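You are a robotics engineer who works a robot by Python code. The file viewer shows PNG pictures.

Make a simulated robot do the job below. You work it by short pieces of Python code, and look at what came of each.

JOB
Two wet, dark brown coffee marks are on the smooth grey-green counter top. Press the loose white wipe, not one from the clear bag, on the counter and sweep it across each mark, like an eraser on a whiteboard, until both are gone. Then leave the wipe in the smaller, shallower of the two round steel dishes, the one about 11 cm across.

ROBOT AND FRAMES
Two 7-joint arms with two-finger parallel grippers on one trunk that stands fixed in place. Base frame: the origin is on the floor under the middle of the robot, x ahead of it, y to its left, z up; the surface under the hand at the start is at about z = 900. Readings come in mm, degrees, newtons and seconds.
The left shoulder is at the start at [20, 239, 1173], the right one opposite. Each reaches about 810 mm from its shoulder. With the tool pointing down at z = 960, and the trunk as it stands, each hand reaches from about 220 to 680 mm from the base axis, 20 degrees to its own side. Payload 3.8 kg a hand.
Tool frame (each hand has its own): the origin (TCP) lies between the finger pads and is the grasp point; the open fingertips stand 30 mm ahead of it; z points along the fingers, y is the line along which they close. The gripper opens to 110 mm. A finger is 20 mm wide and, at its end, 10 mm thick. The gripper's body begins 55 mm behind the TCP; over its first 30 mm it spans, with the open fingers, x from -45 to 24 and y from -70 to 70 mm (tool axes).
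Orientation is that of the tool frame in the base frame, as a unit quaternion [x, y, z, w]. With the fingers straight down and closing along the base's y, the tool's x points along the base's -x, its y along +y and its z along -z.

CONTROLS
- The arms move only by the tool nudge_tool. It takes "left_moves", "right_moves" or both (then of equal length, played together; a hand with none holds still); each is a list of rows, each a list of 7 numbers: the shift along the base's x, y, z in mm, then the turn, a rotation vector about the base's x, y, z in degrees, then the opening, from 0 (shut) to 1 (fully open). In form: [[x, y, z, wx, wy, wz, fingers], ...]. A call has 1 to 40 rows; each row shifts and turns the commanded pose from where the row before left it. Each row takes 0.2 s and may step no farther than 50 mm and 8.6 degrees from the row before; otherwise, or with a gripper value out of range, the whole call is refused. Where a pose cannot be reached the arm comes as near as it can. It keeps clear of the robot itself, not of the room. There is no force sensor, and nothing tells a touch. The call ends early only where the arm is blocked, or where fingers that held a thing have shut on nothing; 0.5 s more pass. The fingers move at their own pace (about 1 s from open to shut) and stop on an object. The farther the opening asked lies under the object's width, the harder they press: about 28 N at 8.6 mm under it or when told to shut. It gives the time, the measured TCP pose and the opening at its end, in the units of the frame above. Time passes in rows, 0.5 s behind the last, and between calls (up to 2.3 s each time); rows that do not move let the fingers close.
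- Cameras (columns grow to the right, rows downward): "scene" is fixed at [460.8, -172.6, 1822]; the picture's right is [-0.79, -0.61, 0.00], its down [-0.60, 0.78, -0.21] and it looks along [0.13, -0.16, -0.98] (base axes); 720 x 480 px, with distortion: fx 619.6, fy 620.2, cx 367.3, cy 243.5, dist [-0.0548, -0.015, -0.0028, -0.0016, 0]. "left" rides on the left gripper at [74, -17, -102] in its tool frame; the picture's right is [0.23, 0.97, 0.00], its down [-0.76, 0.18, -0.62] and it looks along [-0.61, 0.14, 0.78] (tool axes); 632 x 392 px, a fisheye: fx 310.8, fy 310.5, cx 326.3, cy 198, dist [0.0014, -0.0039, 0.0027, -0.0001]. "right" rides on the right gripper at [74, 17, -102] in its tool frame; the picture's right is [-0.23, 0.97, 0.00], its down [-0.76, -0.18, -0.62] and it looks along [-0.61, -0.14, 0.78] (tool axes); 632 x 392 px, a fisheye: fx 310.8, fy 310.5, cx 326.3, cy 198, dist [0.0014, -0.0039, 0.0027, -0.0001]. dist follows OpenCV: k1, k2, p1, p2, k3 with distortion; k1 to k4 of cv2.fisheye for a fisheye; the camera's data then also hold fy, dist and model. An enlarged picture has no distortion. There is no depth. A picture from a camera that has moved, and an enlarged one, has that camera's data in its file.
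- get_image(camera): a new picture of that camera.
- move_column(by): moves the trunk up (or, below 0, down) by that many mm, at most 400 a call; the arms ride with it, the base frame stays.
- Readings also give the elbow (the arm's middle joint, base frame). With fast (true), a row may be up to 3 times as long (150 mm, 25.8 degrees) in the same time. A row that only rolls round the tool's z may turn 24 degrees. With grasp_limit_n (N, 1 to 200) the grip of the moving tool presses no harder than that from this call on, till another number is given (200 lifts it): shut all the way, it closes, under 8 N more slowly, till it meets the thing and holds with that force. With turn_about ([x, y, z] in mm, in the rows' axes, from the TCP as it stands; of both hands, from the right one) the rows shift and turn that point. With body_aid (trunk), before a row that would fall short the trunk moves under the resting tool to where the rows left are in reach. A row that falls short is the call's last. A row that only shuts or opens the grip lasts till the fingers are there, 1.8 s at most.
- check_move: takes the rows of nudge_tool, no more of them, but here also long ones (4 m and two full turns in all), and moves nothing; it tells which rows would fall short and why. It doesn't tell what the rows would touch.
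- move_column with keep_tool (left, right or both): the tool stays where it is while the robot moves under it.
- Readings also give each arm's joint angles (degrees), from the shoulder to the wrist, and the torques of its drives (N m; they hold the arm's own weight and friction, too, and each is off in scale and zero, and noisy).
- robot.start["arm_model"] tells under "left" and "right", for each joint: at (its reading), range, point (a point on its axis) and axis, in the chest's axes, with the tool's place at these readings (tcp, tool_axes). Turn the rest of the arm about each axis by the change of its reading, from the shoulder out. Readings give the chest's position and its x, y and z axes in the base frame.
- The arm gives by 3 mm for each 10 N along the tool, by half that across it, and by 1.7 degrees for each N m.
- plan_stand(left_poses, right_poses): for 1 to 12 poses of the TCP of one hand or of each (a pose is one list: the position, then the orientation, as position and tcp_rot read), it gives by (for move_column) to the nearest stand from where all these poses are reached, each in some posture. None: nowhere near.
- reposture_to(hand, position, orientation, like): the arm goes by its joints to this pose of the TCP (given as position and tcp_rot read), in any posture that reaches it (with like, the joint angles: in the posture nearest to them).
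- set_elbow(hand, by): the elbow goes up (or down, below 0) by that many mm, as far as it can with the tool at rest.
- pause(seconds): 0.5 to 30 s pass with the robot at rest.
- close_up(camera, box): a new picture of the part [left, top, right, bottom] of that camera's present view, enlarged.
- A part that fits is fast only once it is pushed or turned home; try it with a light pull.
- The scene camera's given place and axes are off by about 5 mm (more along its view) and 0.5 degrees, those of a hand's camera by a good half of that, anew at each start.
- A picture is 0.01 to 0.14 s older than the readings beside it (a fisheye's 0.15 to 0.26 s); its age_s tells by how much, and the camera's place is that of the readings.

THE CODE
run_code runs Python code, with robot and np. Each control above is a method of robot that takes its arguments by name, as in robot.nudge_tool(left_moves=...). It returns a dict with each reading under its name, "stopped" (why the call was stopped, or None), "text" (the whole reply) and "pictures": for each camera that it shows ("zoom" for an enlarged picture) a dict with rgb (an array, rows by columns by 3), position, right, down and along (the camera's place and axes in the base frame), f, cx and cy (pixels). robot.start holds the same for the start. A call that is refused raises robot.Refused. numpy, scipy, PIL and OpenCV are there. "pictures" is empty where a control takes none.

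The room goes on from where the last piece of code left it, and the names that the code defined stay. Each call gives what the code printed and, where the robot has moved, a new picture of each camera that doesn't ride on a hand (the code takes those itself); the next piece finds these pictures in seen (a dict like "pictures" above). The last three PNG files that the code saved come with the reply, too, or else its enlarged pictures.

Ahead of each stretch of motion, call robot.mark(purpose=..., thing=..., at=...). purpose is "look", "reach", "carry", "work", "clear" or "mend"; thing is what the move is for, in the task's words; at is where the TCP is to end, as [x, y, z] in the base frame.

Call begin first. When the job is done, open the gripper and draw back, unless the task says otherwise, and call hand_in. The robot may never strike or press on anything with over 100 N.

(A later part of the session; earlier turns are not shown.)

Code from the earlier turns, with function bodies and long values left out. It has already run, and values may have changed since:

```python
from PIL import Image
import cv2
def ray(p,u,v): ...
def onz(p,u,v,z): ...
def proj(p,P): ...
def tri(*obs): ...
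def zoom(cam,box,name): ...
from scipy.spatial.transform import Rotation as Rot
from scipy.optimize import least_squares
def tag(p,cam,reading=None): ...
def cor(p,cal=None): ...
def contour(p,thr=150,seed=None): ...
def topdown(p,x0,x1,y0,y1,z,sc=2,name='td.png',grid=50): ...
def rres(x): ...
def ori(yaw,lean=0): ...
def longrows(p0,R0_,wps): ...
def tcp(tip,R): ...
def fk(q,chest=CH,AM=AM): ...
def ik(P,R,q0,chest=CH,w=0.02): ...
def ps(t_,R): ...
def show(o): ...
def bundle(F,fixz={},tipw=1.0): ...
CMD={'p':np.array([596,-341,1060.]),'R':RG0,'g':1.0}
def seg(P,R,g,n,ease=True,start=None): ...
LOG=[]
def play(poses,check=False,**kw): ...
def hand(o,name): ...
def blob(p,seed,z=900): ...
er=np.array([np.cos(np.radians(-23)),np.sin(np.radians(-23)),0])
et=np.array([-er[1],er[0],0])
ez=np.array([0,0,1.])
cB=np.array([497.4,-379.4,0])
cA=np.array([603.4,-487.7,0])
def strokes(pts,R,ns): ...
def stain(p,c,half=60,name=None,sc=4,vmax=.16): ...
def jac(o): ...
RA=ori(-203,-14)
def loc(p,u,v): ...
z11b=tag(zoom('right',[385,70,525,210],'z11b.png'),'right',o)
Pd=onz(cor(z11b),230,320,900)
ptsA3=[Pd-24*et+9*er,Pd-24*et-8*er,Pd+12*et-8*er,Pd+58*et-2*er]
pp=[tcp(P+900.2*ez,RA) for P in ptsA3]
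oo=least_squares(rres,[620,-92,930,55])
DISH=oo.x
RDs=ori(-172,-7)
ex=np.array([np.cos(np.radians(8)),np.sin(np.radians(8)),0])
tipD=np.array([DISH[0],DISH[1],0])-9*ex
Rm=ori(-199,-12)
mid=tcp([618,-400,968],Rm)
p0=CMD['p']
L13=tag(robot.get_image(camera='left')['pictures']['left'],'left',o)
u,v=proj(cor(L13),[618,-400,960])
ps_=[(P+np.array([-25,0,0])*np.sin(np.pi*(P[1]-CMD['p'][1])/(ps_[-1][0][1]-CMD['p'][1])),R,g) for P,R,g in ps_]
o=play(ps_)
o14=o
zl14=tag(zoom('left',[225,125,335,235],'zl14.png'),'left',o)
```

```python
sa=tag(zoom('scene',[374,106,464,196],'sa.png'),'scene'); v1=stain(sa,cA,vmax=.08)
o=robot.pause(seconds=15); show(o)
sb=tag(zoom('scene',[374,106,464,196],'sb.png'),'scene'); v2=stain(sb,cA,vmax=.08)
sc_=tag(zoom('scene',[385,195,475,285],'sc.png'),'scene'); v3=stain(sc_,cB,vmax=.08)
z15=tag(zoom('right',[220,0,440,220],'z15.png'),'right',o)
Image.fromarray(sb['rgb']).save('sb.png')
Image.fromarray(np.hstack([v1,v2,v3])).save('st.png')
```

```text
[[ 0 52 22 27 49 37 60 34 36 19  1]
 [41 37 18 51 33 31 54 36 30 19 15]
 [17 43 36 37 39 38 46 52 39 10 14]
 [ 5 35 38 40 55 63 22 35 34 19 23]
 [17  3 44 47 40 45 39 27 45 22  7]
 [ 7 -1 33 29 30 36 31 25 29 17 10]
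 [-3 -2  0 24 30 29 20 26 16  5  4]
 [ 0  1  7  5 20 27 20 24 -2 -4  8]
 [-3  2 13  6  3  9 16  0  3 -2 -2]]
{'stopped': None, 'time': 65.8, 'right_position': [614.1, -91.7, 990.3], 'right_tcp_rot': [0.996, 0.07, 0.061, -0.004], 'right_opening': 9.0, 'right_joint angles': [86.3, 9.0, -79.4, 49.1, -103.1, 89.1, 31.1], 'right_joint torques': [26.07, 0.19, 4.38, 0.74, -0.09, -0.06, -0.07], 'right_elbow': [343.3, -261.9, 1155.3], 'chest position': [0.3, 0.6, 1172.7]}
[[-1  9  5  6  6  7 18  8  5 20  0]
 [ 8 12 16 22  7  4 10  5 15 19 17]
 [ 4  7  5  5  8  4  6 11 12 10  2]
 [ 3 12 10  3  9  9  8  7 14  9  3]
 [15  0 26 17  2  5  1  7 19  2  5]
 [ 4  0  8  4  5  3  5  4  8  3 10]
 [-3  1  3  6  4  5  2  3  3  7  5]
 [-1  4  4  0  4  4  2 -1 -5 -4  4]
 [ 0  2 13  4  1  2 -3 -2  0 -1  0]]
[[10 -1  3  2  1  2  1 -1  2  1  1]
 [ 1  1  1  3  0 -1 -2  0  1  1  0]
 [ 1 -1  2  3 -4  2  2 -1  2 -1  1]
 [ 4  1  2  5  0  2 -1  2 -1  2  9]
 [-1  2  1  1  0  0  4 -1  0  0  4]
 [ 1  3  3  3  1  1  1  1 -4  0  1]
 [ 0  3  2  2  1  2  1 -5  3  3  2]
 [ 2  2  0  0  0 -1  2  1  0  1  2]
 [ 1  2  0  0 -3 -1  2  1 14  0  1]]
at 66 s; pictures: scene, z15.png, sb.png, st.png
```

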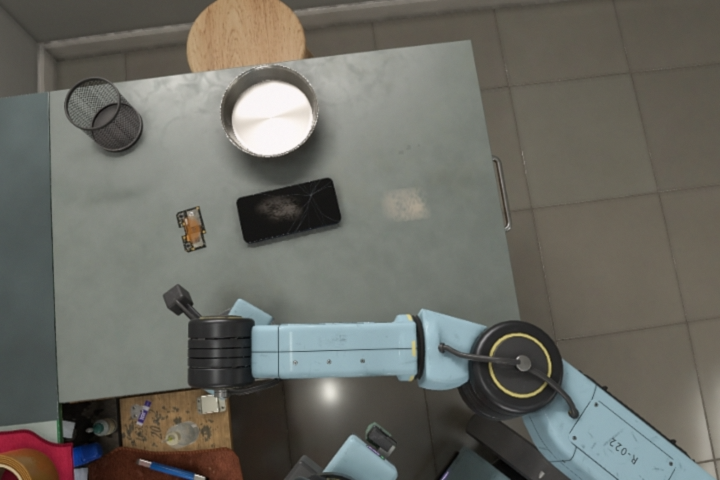

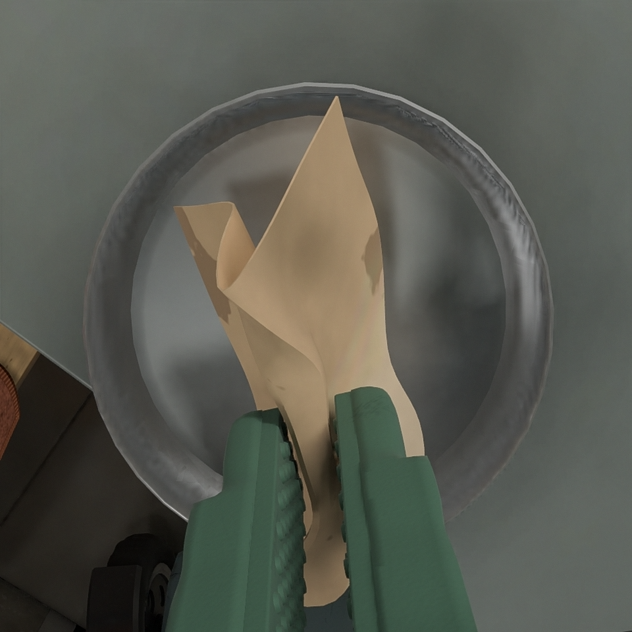

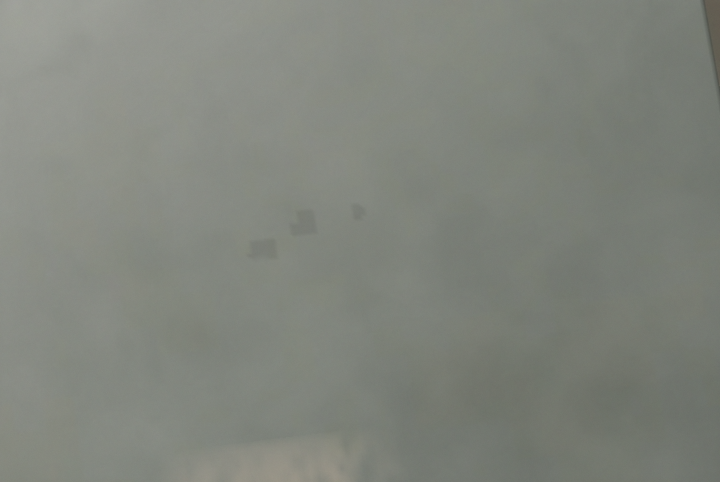

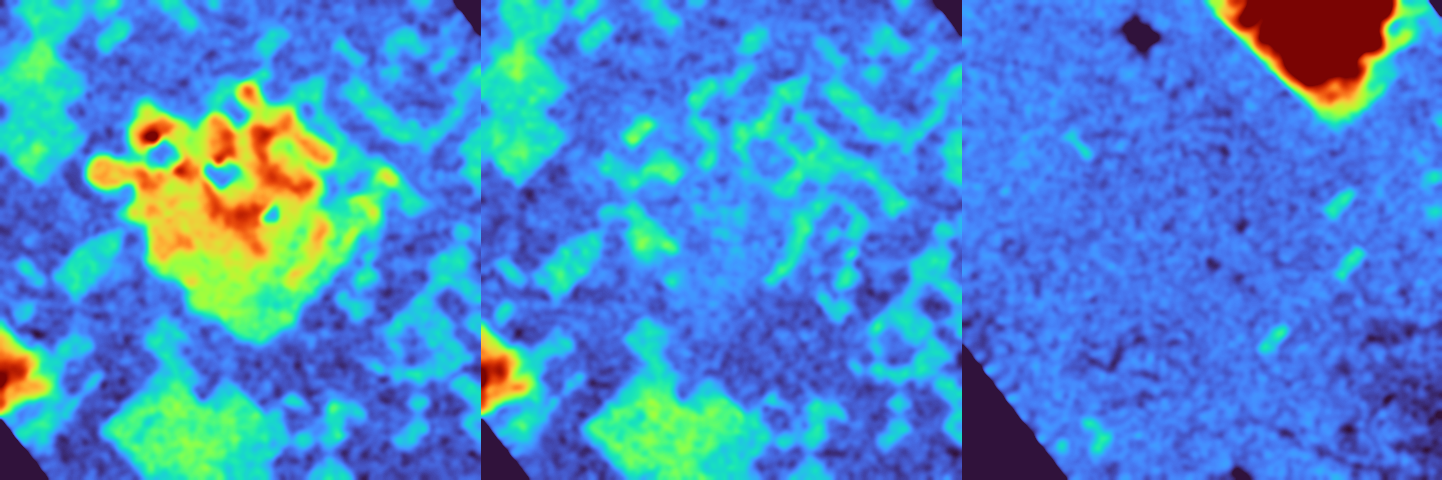

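```python
o=robot.pause(seconds=15)
sd_=tag(zoom('scene',[374,106,464,196],'sd.png'),'scene')
def enh(q):
    g=cv2.GaussianBlur(q['rgb'].astype(float),(0,0),1); b=cv2.GaussianBlur(g,(0,0),30)
    return cv2.resize(np.clip(128+(g-b)*10,0,255).astype(np.uint8)[130:350,170:450],None,fx=2,fy=2)
for uv in [(263,249),(304,223),(358,211)]: print(loc(sd_,*uv))
L15=tag(robot.get_image(camera='left')['pictures']['left'],'left',o)
u,v=proj(cor(L15),[615,-480,900]); zl15=tag(zoom('left',[int(u-30),int(v-30),int(u+30),int(v+30)],'zl15.png'),'left',o)
Image.fromarray(np.hstack([enh(sb),enh(sd_)])).save('st.png')
```

```text
(array([ 624.8, -469.1,  900. ]), 'er 12.4 et 25.5')
(array([ 620.1, -482.9,  900. ]), 'er 13.5 et 10.9')
(array([ 609.7, -495.7,  900. ]), 'er 8.9 et -4.9')
at 81 s; pictures: scene, sd.png, zl15.png, st.png
```

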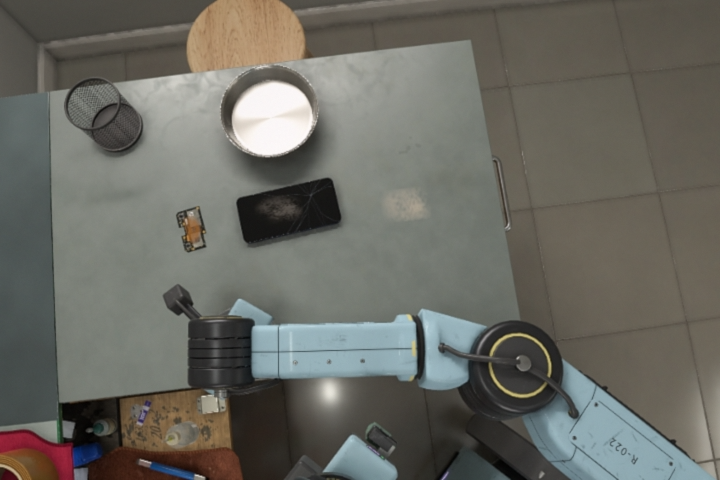

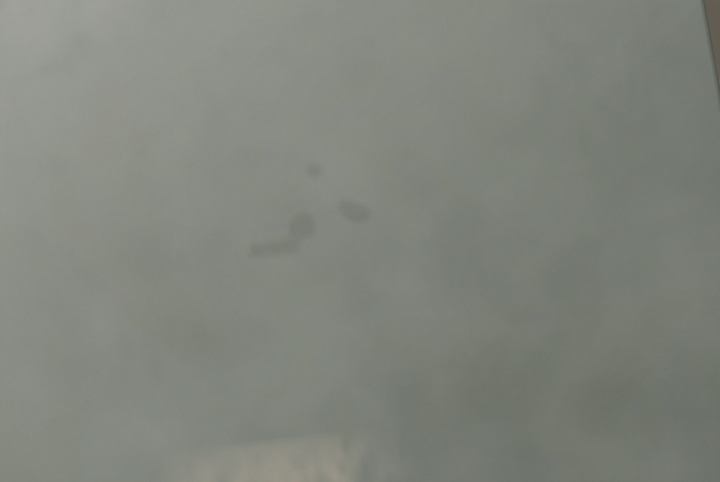

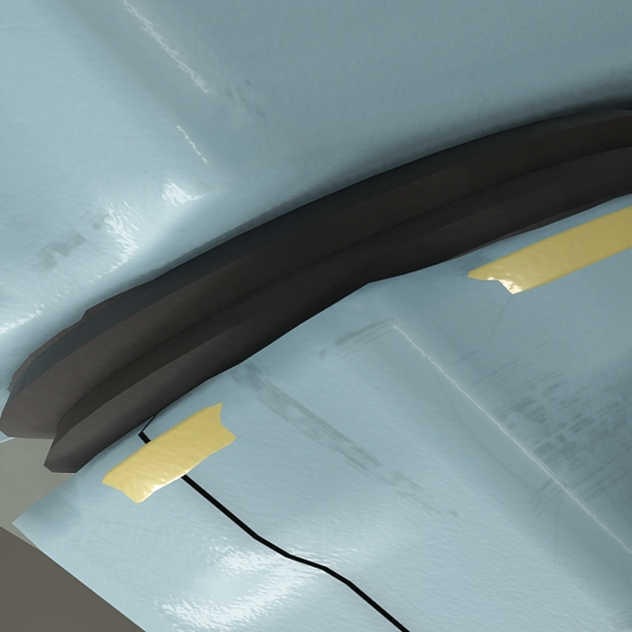

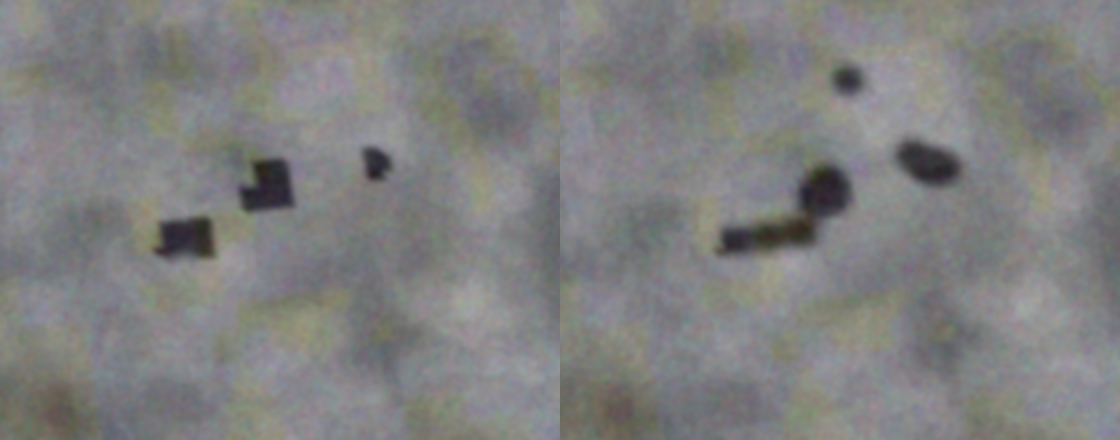

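```python
st=tcp(cA+52*et+22*er+904*ez,RA)
robot.mark(purpose='carry',thing='wipe back to the last specks of the far coffee mark',at=[float(v) for v in st])
p0=CMD['p'].copy(); ps_=seg(st,RA,0.0,15); out=[]
for P,R,g in ps_:
    a=(P[1]-p0[1])/(st[1]-p0[1])
    zf=np.interp(a,[0,.3,.75,.9,1],[0,0,.3,.6,1])
    out.append((np.array([P[0]-40*np.sin(np.pi*a**1.5),P[1],p0[2]+(st[2]-p0[2])*zf]),R,g))
print(np.array([P+30*R.apply([0,0,1]) for P,R,g in out]).round(0))
o=play(out)
R16=hand(o,'r16.png')
z16=tag(zoom('right',[240,10,520,240],'z16.png'),'right',o)
```

```text
[[ 618.  -96.  960.]
 [ 618. -108.  960.]
 [ 617. -128.  960.]
 [ 614. -154.  960.]
 [ 609. -184.  960.]
 [ 603. -217.  958.]
 [ 597. -252.  955.]
 [ 594. -287.  951.]
 [ 595. -322.  947.]
 [ 601. -356.  944.]
 [ 611. -386.  935.]
 [ 623. -411.  927.]
 [ 634. -431.  915.]
 [ 641. -444.  907.]
 [ 644. -448.  904.]]
{'stopped': None, 'time': 84.2, 'right_position': [636.8, -446.3, 934.3], 'right_tcp_rot': [0.973, -0.196, 0.119, 0.026], 'right_opening': 9.1, 'right_joint angles': [80.5, 34.9, -76.9, 35.6, -106.4, 75.4, 23.5], 'right_joint torques': [24.37, 2.94, 3.39, 0.92, -0.2, -0.18, -0.05], 'right_elbow': [297.6, -399.2, 1135.2], "right joints allow a turn about the tool's z of": [150.0, -190.0], 'chest position': [0.3, 0.6, 1172.7]}
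meas-cmd [-0.5 -0.7  1.2] [-0.2   0.1   0.19]
at 84 s; pictures: scene, r16.png, z16.png
```

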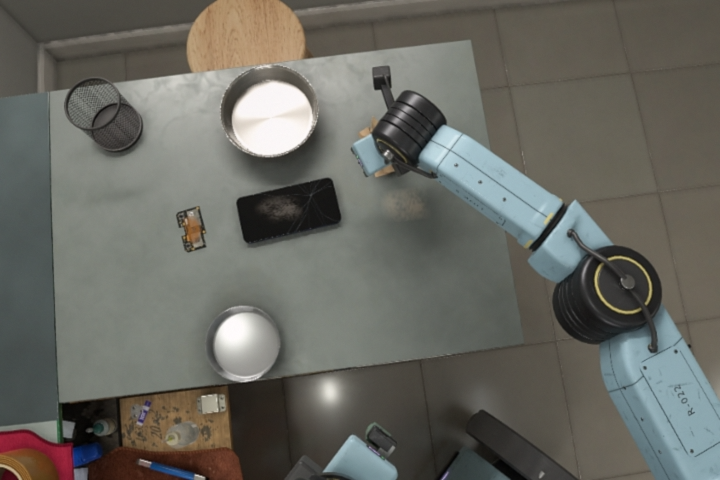

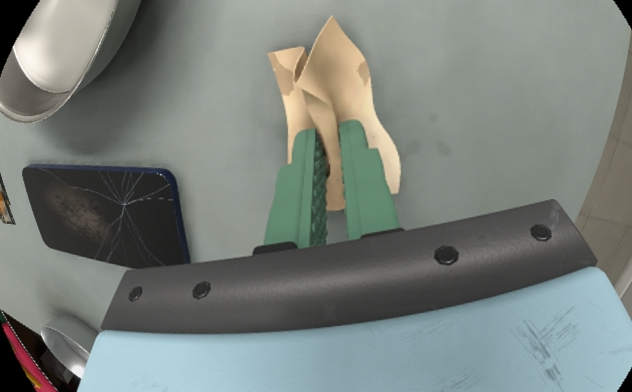

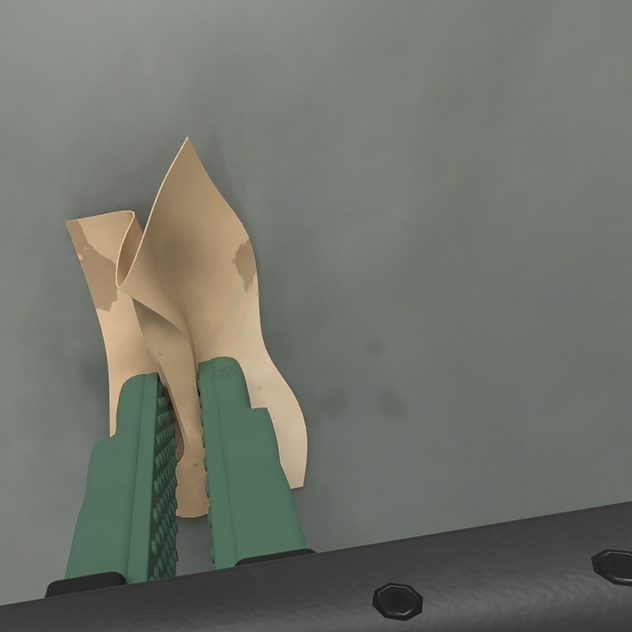

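```python
ptsA4=[cA+48*et+22*er,cA-18*et+22*er,cA+32*et+31*er,cA-18*et+28*er,cA-18*et+16*er,cA+72*et+16*er]
pp=[tcp(P+899.2*ez,RA) for P in ptsA4]
robot.mark(purpose='work',thing='wipe away the far coffee mark',at=[float(v) for v in pp[-1]])
ps_=strokes(pp,RA,[1,9,7,7,2,13])
play(ps_,check=True)
o=play(ps_)
z17=tag(zoom('right',[240,10,520,240],'z17.png'),'right',o)
z17b=tag(zoom('right',[385,60,530,205],'z17b.png'),'right',o)
def enh2(q,name,k=10):
    g=cv2.GaussianBlur(q['rgb'].astype(float),(0,0),1.5); b=cv2.medianBlur(q['rgb'],101).astype(float)
    Image.fromarray(np.clip(128+(g-b)*k,0,255).astype(np.uint8)).save(name)
enh2(z17b,'e.png')
```

```text
every row is in reach
{'stopped': None, 'time': 92.3, 'right_position': [639.6, -426.7, 933.3], 'right_tcp_rot': [0.972, -0.201, 0.12, 0.026], 'right_opening': 9.1, 'right_joint angles': [80.3, 34.4, -77.2, 38.5, -107.1, 75.7, 27.6], 'right_joint torques': [19.87, 0.73, 2.82, 0.49, 0.22, -0.11, -0.07], 'right_elbow': [298.9, -397.9, 1130.8], "right joints allow a turn about the tool's z of": [140.0, -200.0], 'chest position': [-0.7, 0.1, 1172.2]}
meas-cmd [ 0.  -1.9  5. ] [-0.16 -0.04 -0.38]
at 92 s; pictures: scene, z17.png, z17b.png, e.png
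```

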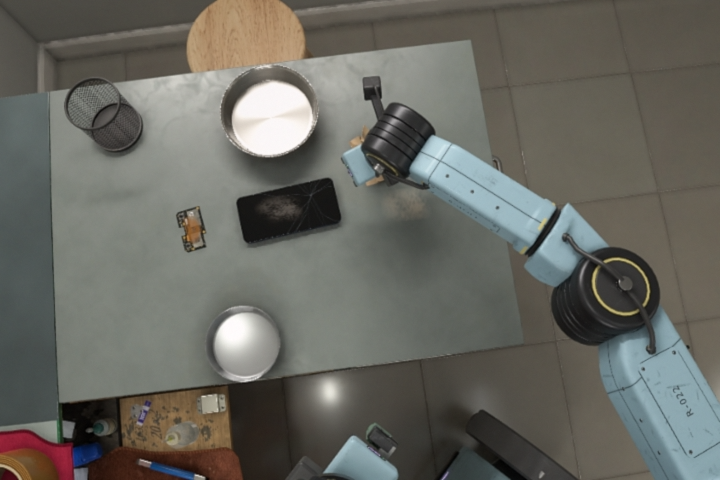

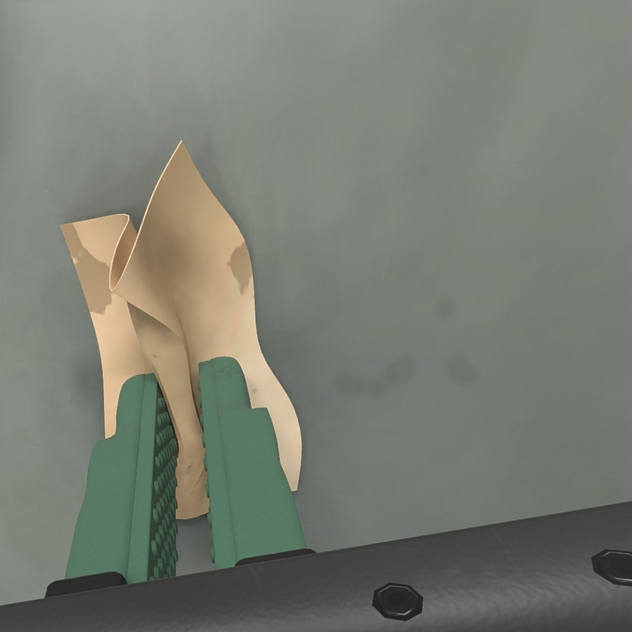

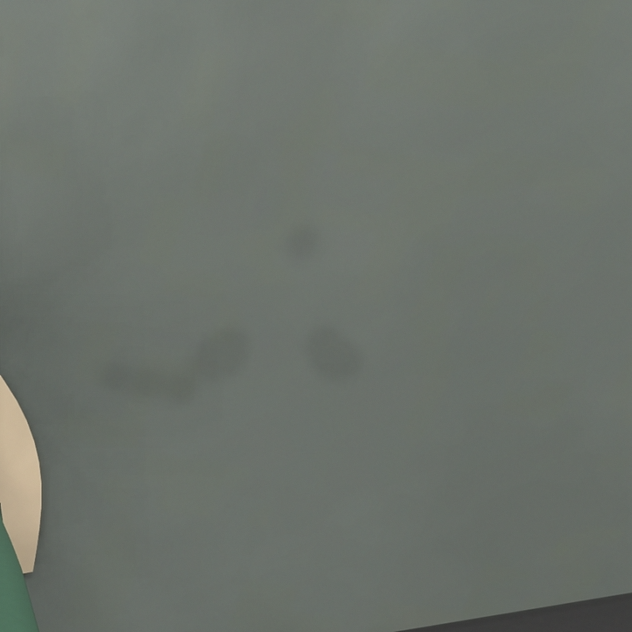

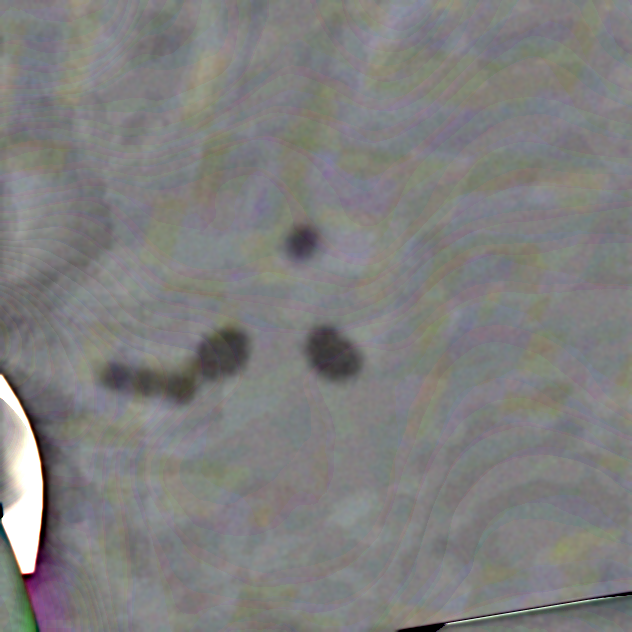

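```python
def contrast(q):
    im=topdown(q,590,650,-520,-450,900,8,None,0)
    g=cv2.GaussianBlur(im.astype(float),(0,0),3); b=cv2.medianBlur(im,121).astype(float)
    d=(1-g/b); out=[]
    for uv in [(314,170),(354,211),(302,225),(280,247)]:
        P=onz(cor(sd_),*uv,900); r_,c_=int((650-P[0])*8),int((-450-P[1])*8)
        w=d[r_-36:r_+36,c_-36:c_+36].mean(2); out.append((round(100*w.max(),1),round(float(w.clip(0).sum()/64),2)))
    print(out); return np.clip(128-d*1200,0,255).astype(np.uint8)
Image.fromarray(np.hstack([contrast(q) for q in (sd_,z16,z17)])).save('e.png')
```

```text
[(np.float64(6.1), 0.95), (np.float64(6.7), 2.43), (np.float64(7.1), 3.01), (np.float64(6.7), 2.41)]
[(np.float64(5.9), 0.75), (np.float64(7.2), 2.68), (np.float64(6.8), 2.56), (np.float64(15.2), 1.65)]
[(np.float64(6.2), 0.98), (np.float64(6.6), 2.25), (np.float64(6.0), 2.19), (np.float64(6.3), 1.81)]
at 92 s; pictures: e.png
```

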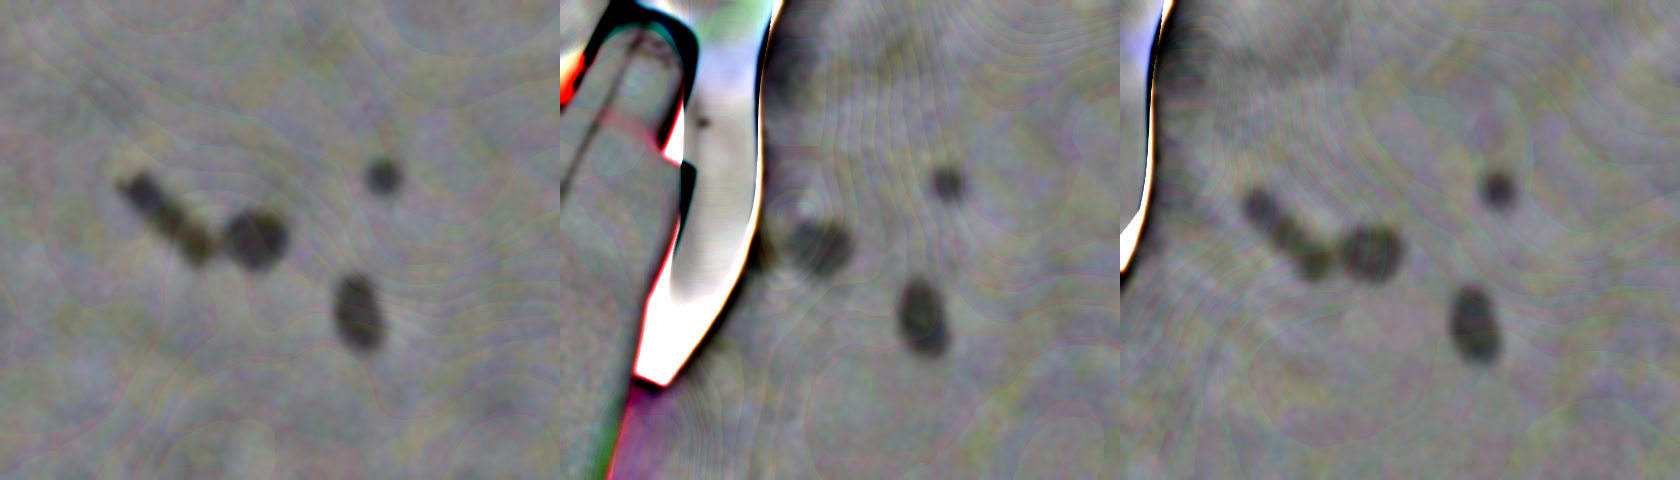

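```python
o=robot.pause(seconds=12)
z18=tag(zoom('right',[240,10,520,240],'z18.png'),'right',o)
Image.fromarray(np.hstack([contrast(q) for q in (z17,z18)])).save('e.png')
```

```text
[(np.float64(6.2), 0.98), (np.float64(6.6), 2.25), (np.float64(6.0), 2.19), (np.float64(6.3), 1.81)]
[(np.float64(6.5), 0.96), (np.float64(6.6), 2.16), (np.float64(6.2), 2.14), (np.float64(6.5), 1.9)]
at 104 s; pictures: scene, z18.png, e.png
```

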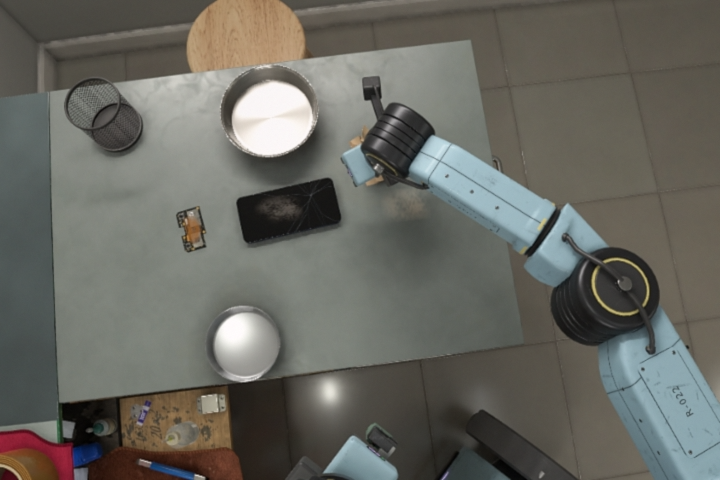

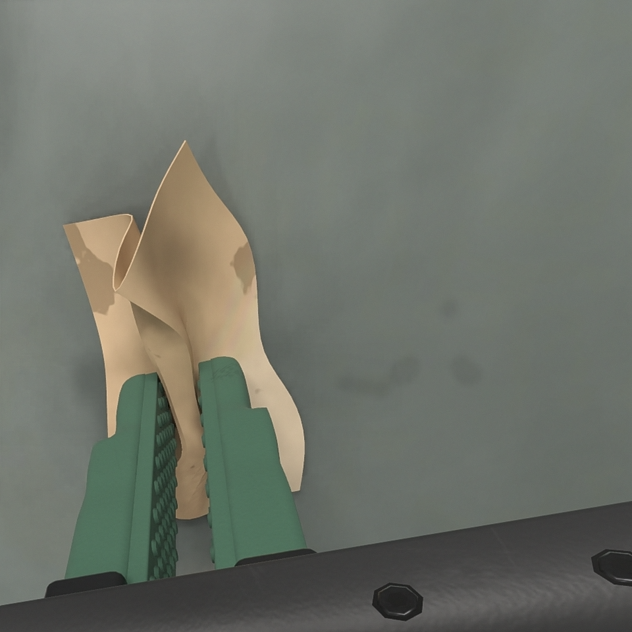

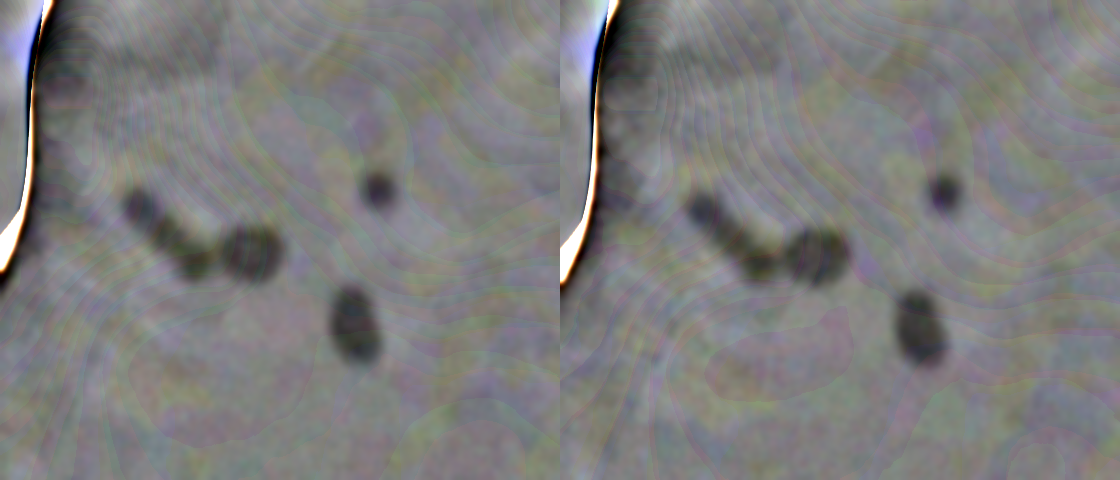

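```python
rim15=[(85,320),(100,225),(155,148),(230,100),(325,83),(400,97),(470,140),(520,200),(552,300),(535,410),(480,495),(130,468),(95,400)]
def rres2(x):
    r=rres(x)
    for u,v in rim15:
        P=onz(cor(z15),u,v,x[2]); r.append(2*(np.hypot(P[0]-x[0],P[1]-x[1])-x[3]))
    return r
oo=least_squares(rres2,DISH); DISH=oo.x; print('rim',DISH.round(1),np.abs(oo.fun).max())
o17=LOG[-1]; tip17=np.array(o17['right_position'])+30*Rot.from_quat(o17['right_tcp_rot']).apply([0,0,1])
cs_=[]
for n,uv in {'A':(181,141),'D':(60,224),'B':(298,490),'ridge':(190,518)}.items():
    P=onz(cor(z17),*uv,902 if n!='ridge' else 912)-tip17; print(n,round(P@er,1),round(P@et,1)); cs_.append([P@er,P@et])
tip14=np.array(o14['right_position'])+30*Rot.from_quat(o14['right_tcp_rot']).apply([0,0,1]); ey=np.array([-ex[1],ex[0],0])
for n,uv in {'B':(254,222),'C':(415,240)}.items():
    for dz in(-5,-12,-20):
        P=onz(cor(zl14),*uv,tip14[2]+dz)-tip14; print(n,dz,round(P@ex,1),round(P@ey,1))
print(cv2.minEnclosingCircle(np.array(cs_+[[-35,24]],np.float32)))
```

```text
rim [626.1 -91.  926.1  54.2] 2.1038130814373233
A 58.0 -13.1
D 48.2 19.3
B -33.9 -27.5
ridge -31.8 4.0
B -5 -41.8 -14.3
B -12 -37.3 -15.5
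B -20 -32.2 -16.8
C -5 -40.3 25.4
C -12 -35.8 25.0
C -20 -30.7 24.5
((8.990069389343262, -0.841576337814331), 50.51970291137695)
at 104 s; pictures: none, as the robot has not moved
```

```python
tipD=np.array([DISH[0],DISH[1],0])-9*ex+0.8*ey
end=tcp(tipD+909*ez,RDs); p0=CMD['p'].copy(); R0c=CMD['R']
robot.mark(purpose='carry',thing='wipe to the smaller steel dish',at=[float(v) for v in end])
aa=[0,.005,.03,.08,.16,.27,.39,.52,.65,.77,.87,.94,.985,1,1,1,1,1]
zt=[905,918,935,950,960,965,966,966,966,966,965,962,955,944,932,921,913,909]
dv=(RDs*R0c.inv()).as_rotvec(); t0=p0+30*R0c.apply([0,0,1]); out=[]
for a,z_ in zip(aa,zt):
    R=Rot.from_rotvec(dv*a)*R0c; T=t0+(tipD-t0)*a; T[0]-=30*np.sin(np.pi*a); T[2]=z_
    out.append((tcp(T,R),R,0.0))
play(out,check=True)
o=play(out)
R19=hand(o,'r19.png')
zl19=tag(zoom('left',[225,125,335,235],'zl19.png'),'left',o)
s19=tag(zoom('scene',[350,105,500,285],'s19.png'),'scene')
```

```text
every row is in reach
{'stopped': None, 'time': 108.3, 'right_position': [614.7, -92.7, 937.8], 'right_tcp_rot': [0.995, 0.071, 0.064, -0.005], 'right_opening': 9.0, 'right_joint angles': [81.5, 9.1, -80.5, 48.9, -105.4, 84.3, 31.1], 'right_joint torques': [25.66, -0.15, 4.18, 0.69, -0.17, -0.11, -0.08], 'right_elbow': [338.5, -259.0, 1128.6], "right joints allow a turn about the tool's z of": [140.0, -200.0], 'chest position': [-0.4, -0.6, 1172.9]}
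meas-cmd [ 1.3 -0.8 -1. ] [ 0.1  -0.35  0.17]
at 108 s; pictures: scene, r19.png, zl19.png, s19.png
```

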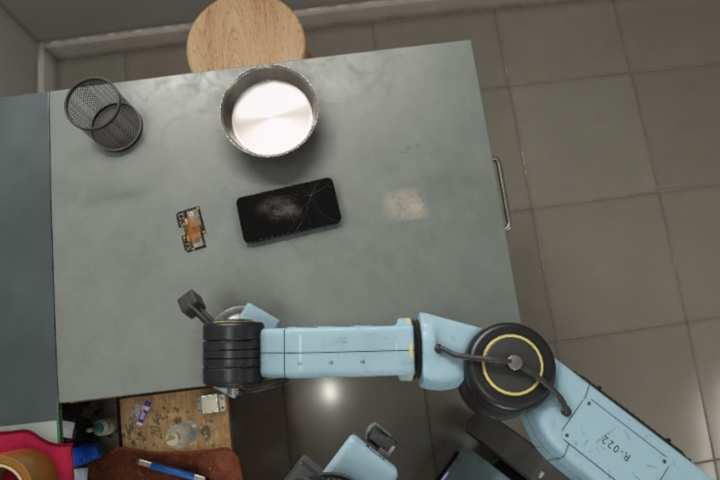

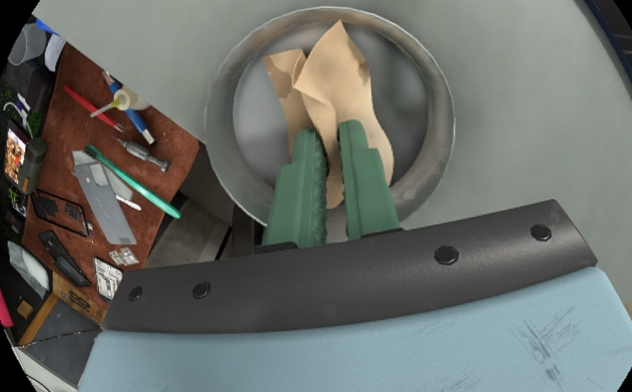

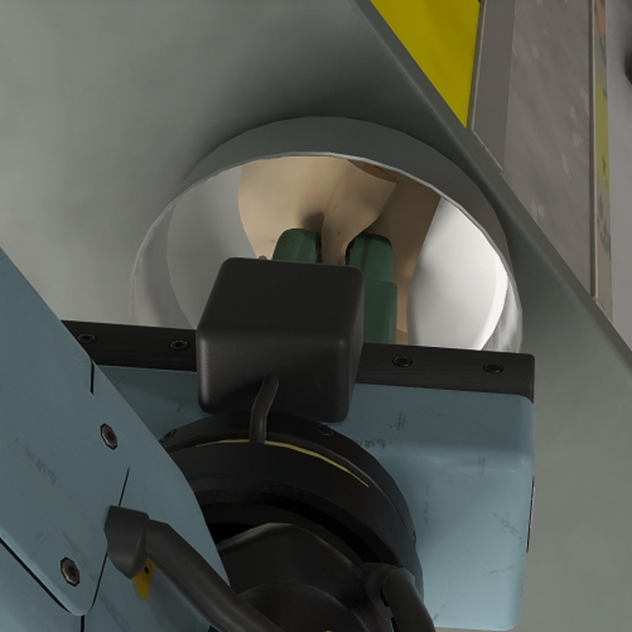

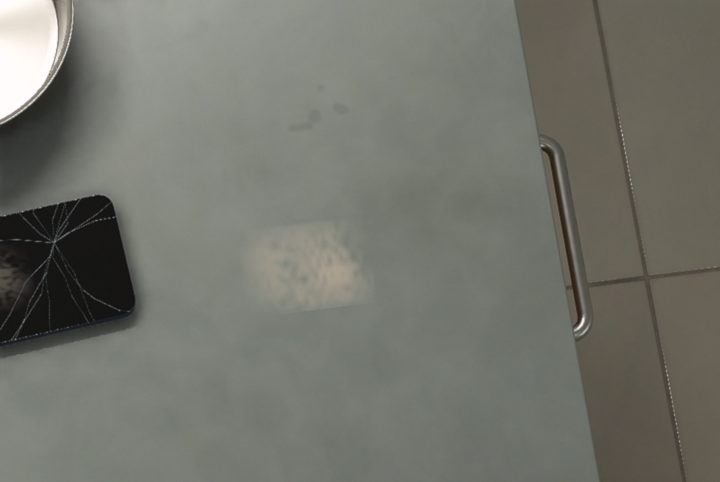

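```python
robot.mark(purpose='clear',thing='wipe in the smaller steel dish',at=[575,-215,1070])
p0=CMD['p'].copy()
out=[(p0,RDs,.2),(p0,RDs,.32),(p0,RDs,.38),(p0,RDs,.38)]
for d,g_ in [((0,0,5),.38),((0,0,18),.38),((0,0,38),.38),((-2,-4,62),.42),((-7,-18,86),.55),((-15,-44,106),.7),((-25,-76,120),.85),((-34,-105,128),1),((-38,-123,131),1)]:
    out.append((p0+d,RDs,g_))
play(out,check=True)
o=play(out)
s20=tag(zoom('scene',[190,295,300,390],'s20.png'),'scene')
zl20=tag(zoom('left',[235,135,325,220],'zl20.png'),'left',o)
s21=tag(zoom('scene',[350,105,500,285],'s21.png'),'scene')
```

```text
every row is in reach
{'stopped': None, 'time': 112.0, 'right_position': [576.9, -214.1, 1070.1], 'right_tcp_rot': [0.996, 0.07, 0.06, -0.002], 'right_opening': 109.5, 'right_joint angles': [91.1, 30.5, -75.3, 70.4, -98.1, 98.8, 30.5], 'right_joint torques': [24.67, -0.06, 5.09, 0.24, -0.12, 0.04, -0.08], 'right_elbow': [313.2, -379.7, 1184.1], "right joints allow a turn about the tool's z of": [140.0, -200.0], 'chest position': [-0.4, -0.5, 1172.9]}
meas-cmd [1.5 0.8 0.3] [-0.27  0.09  0.02]
at 112 s; pictures: scene, s20.png, zl20.png, s21.png
```

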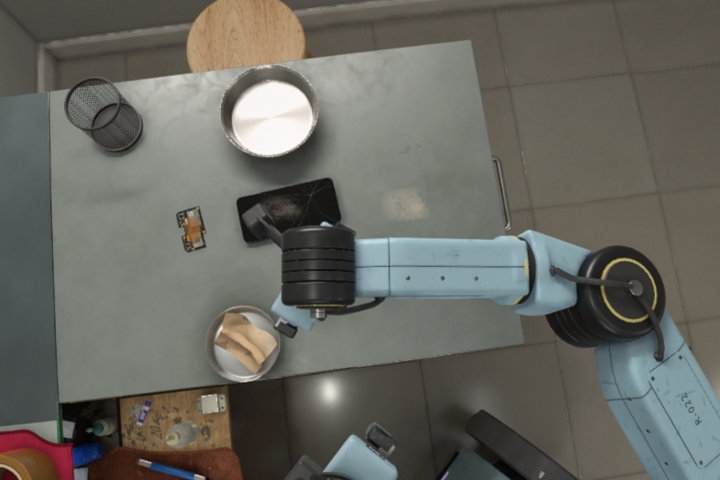

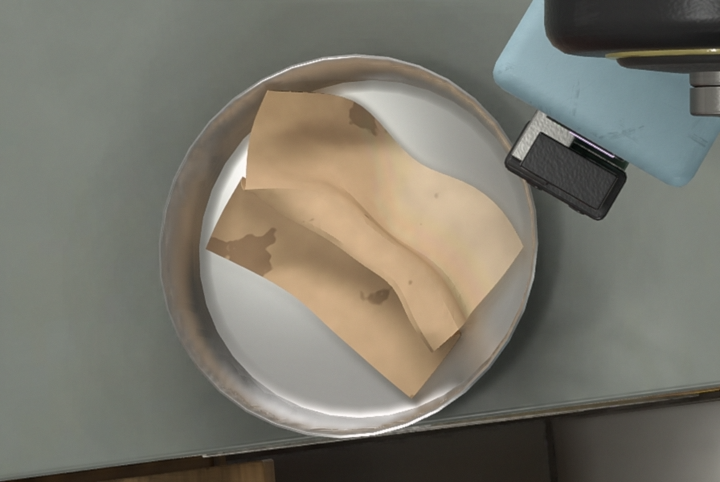

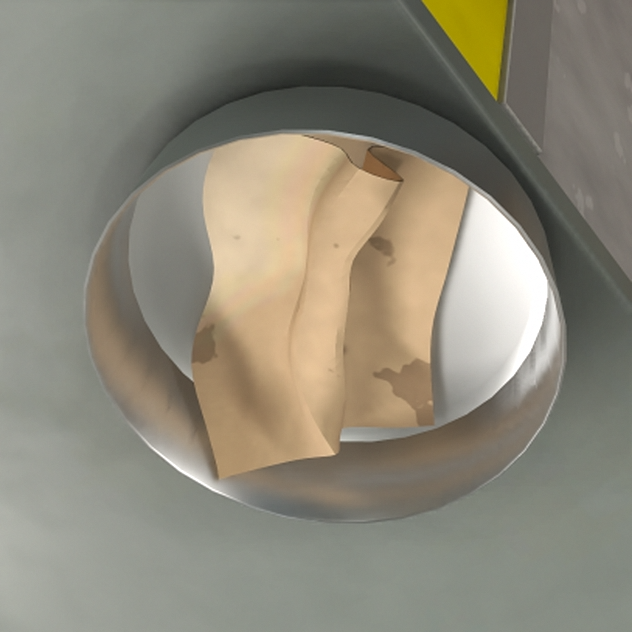

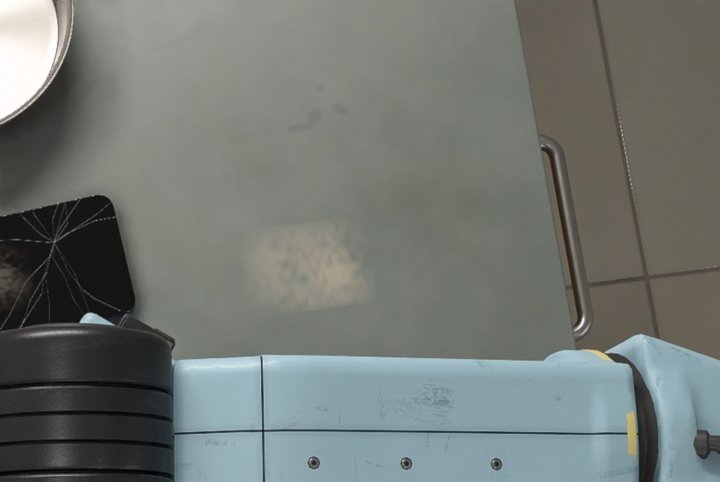

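Request:
hand_in()

```text
Handed in.
```

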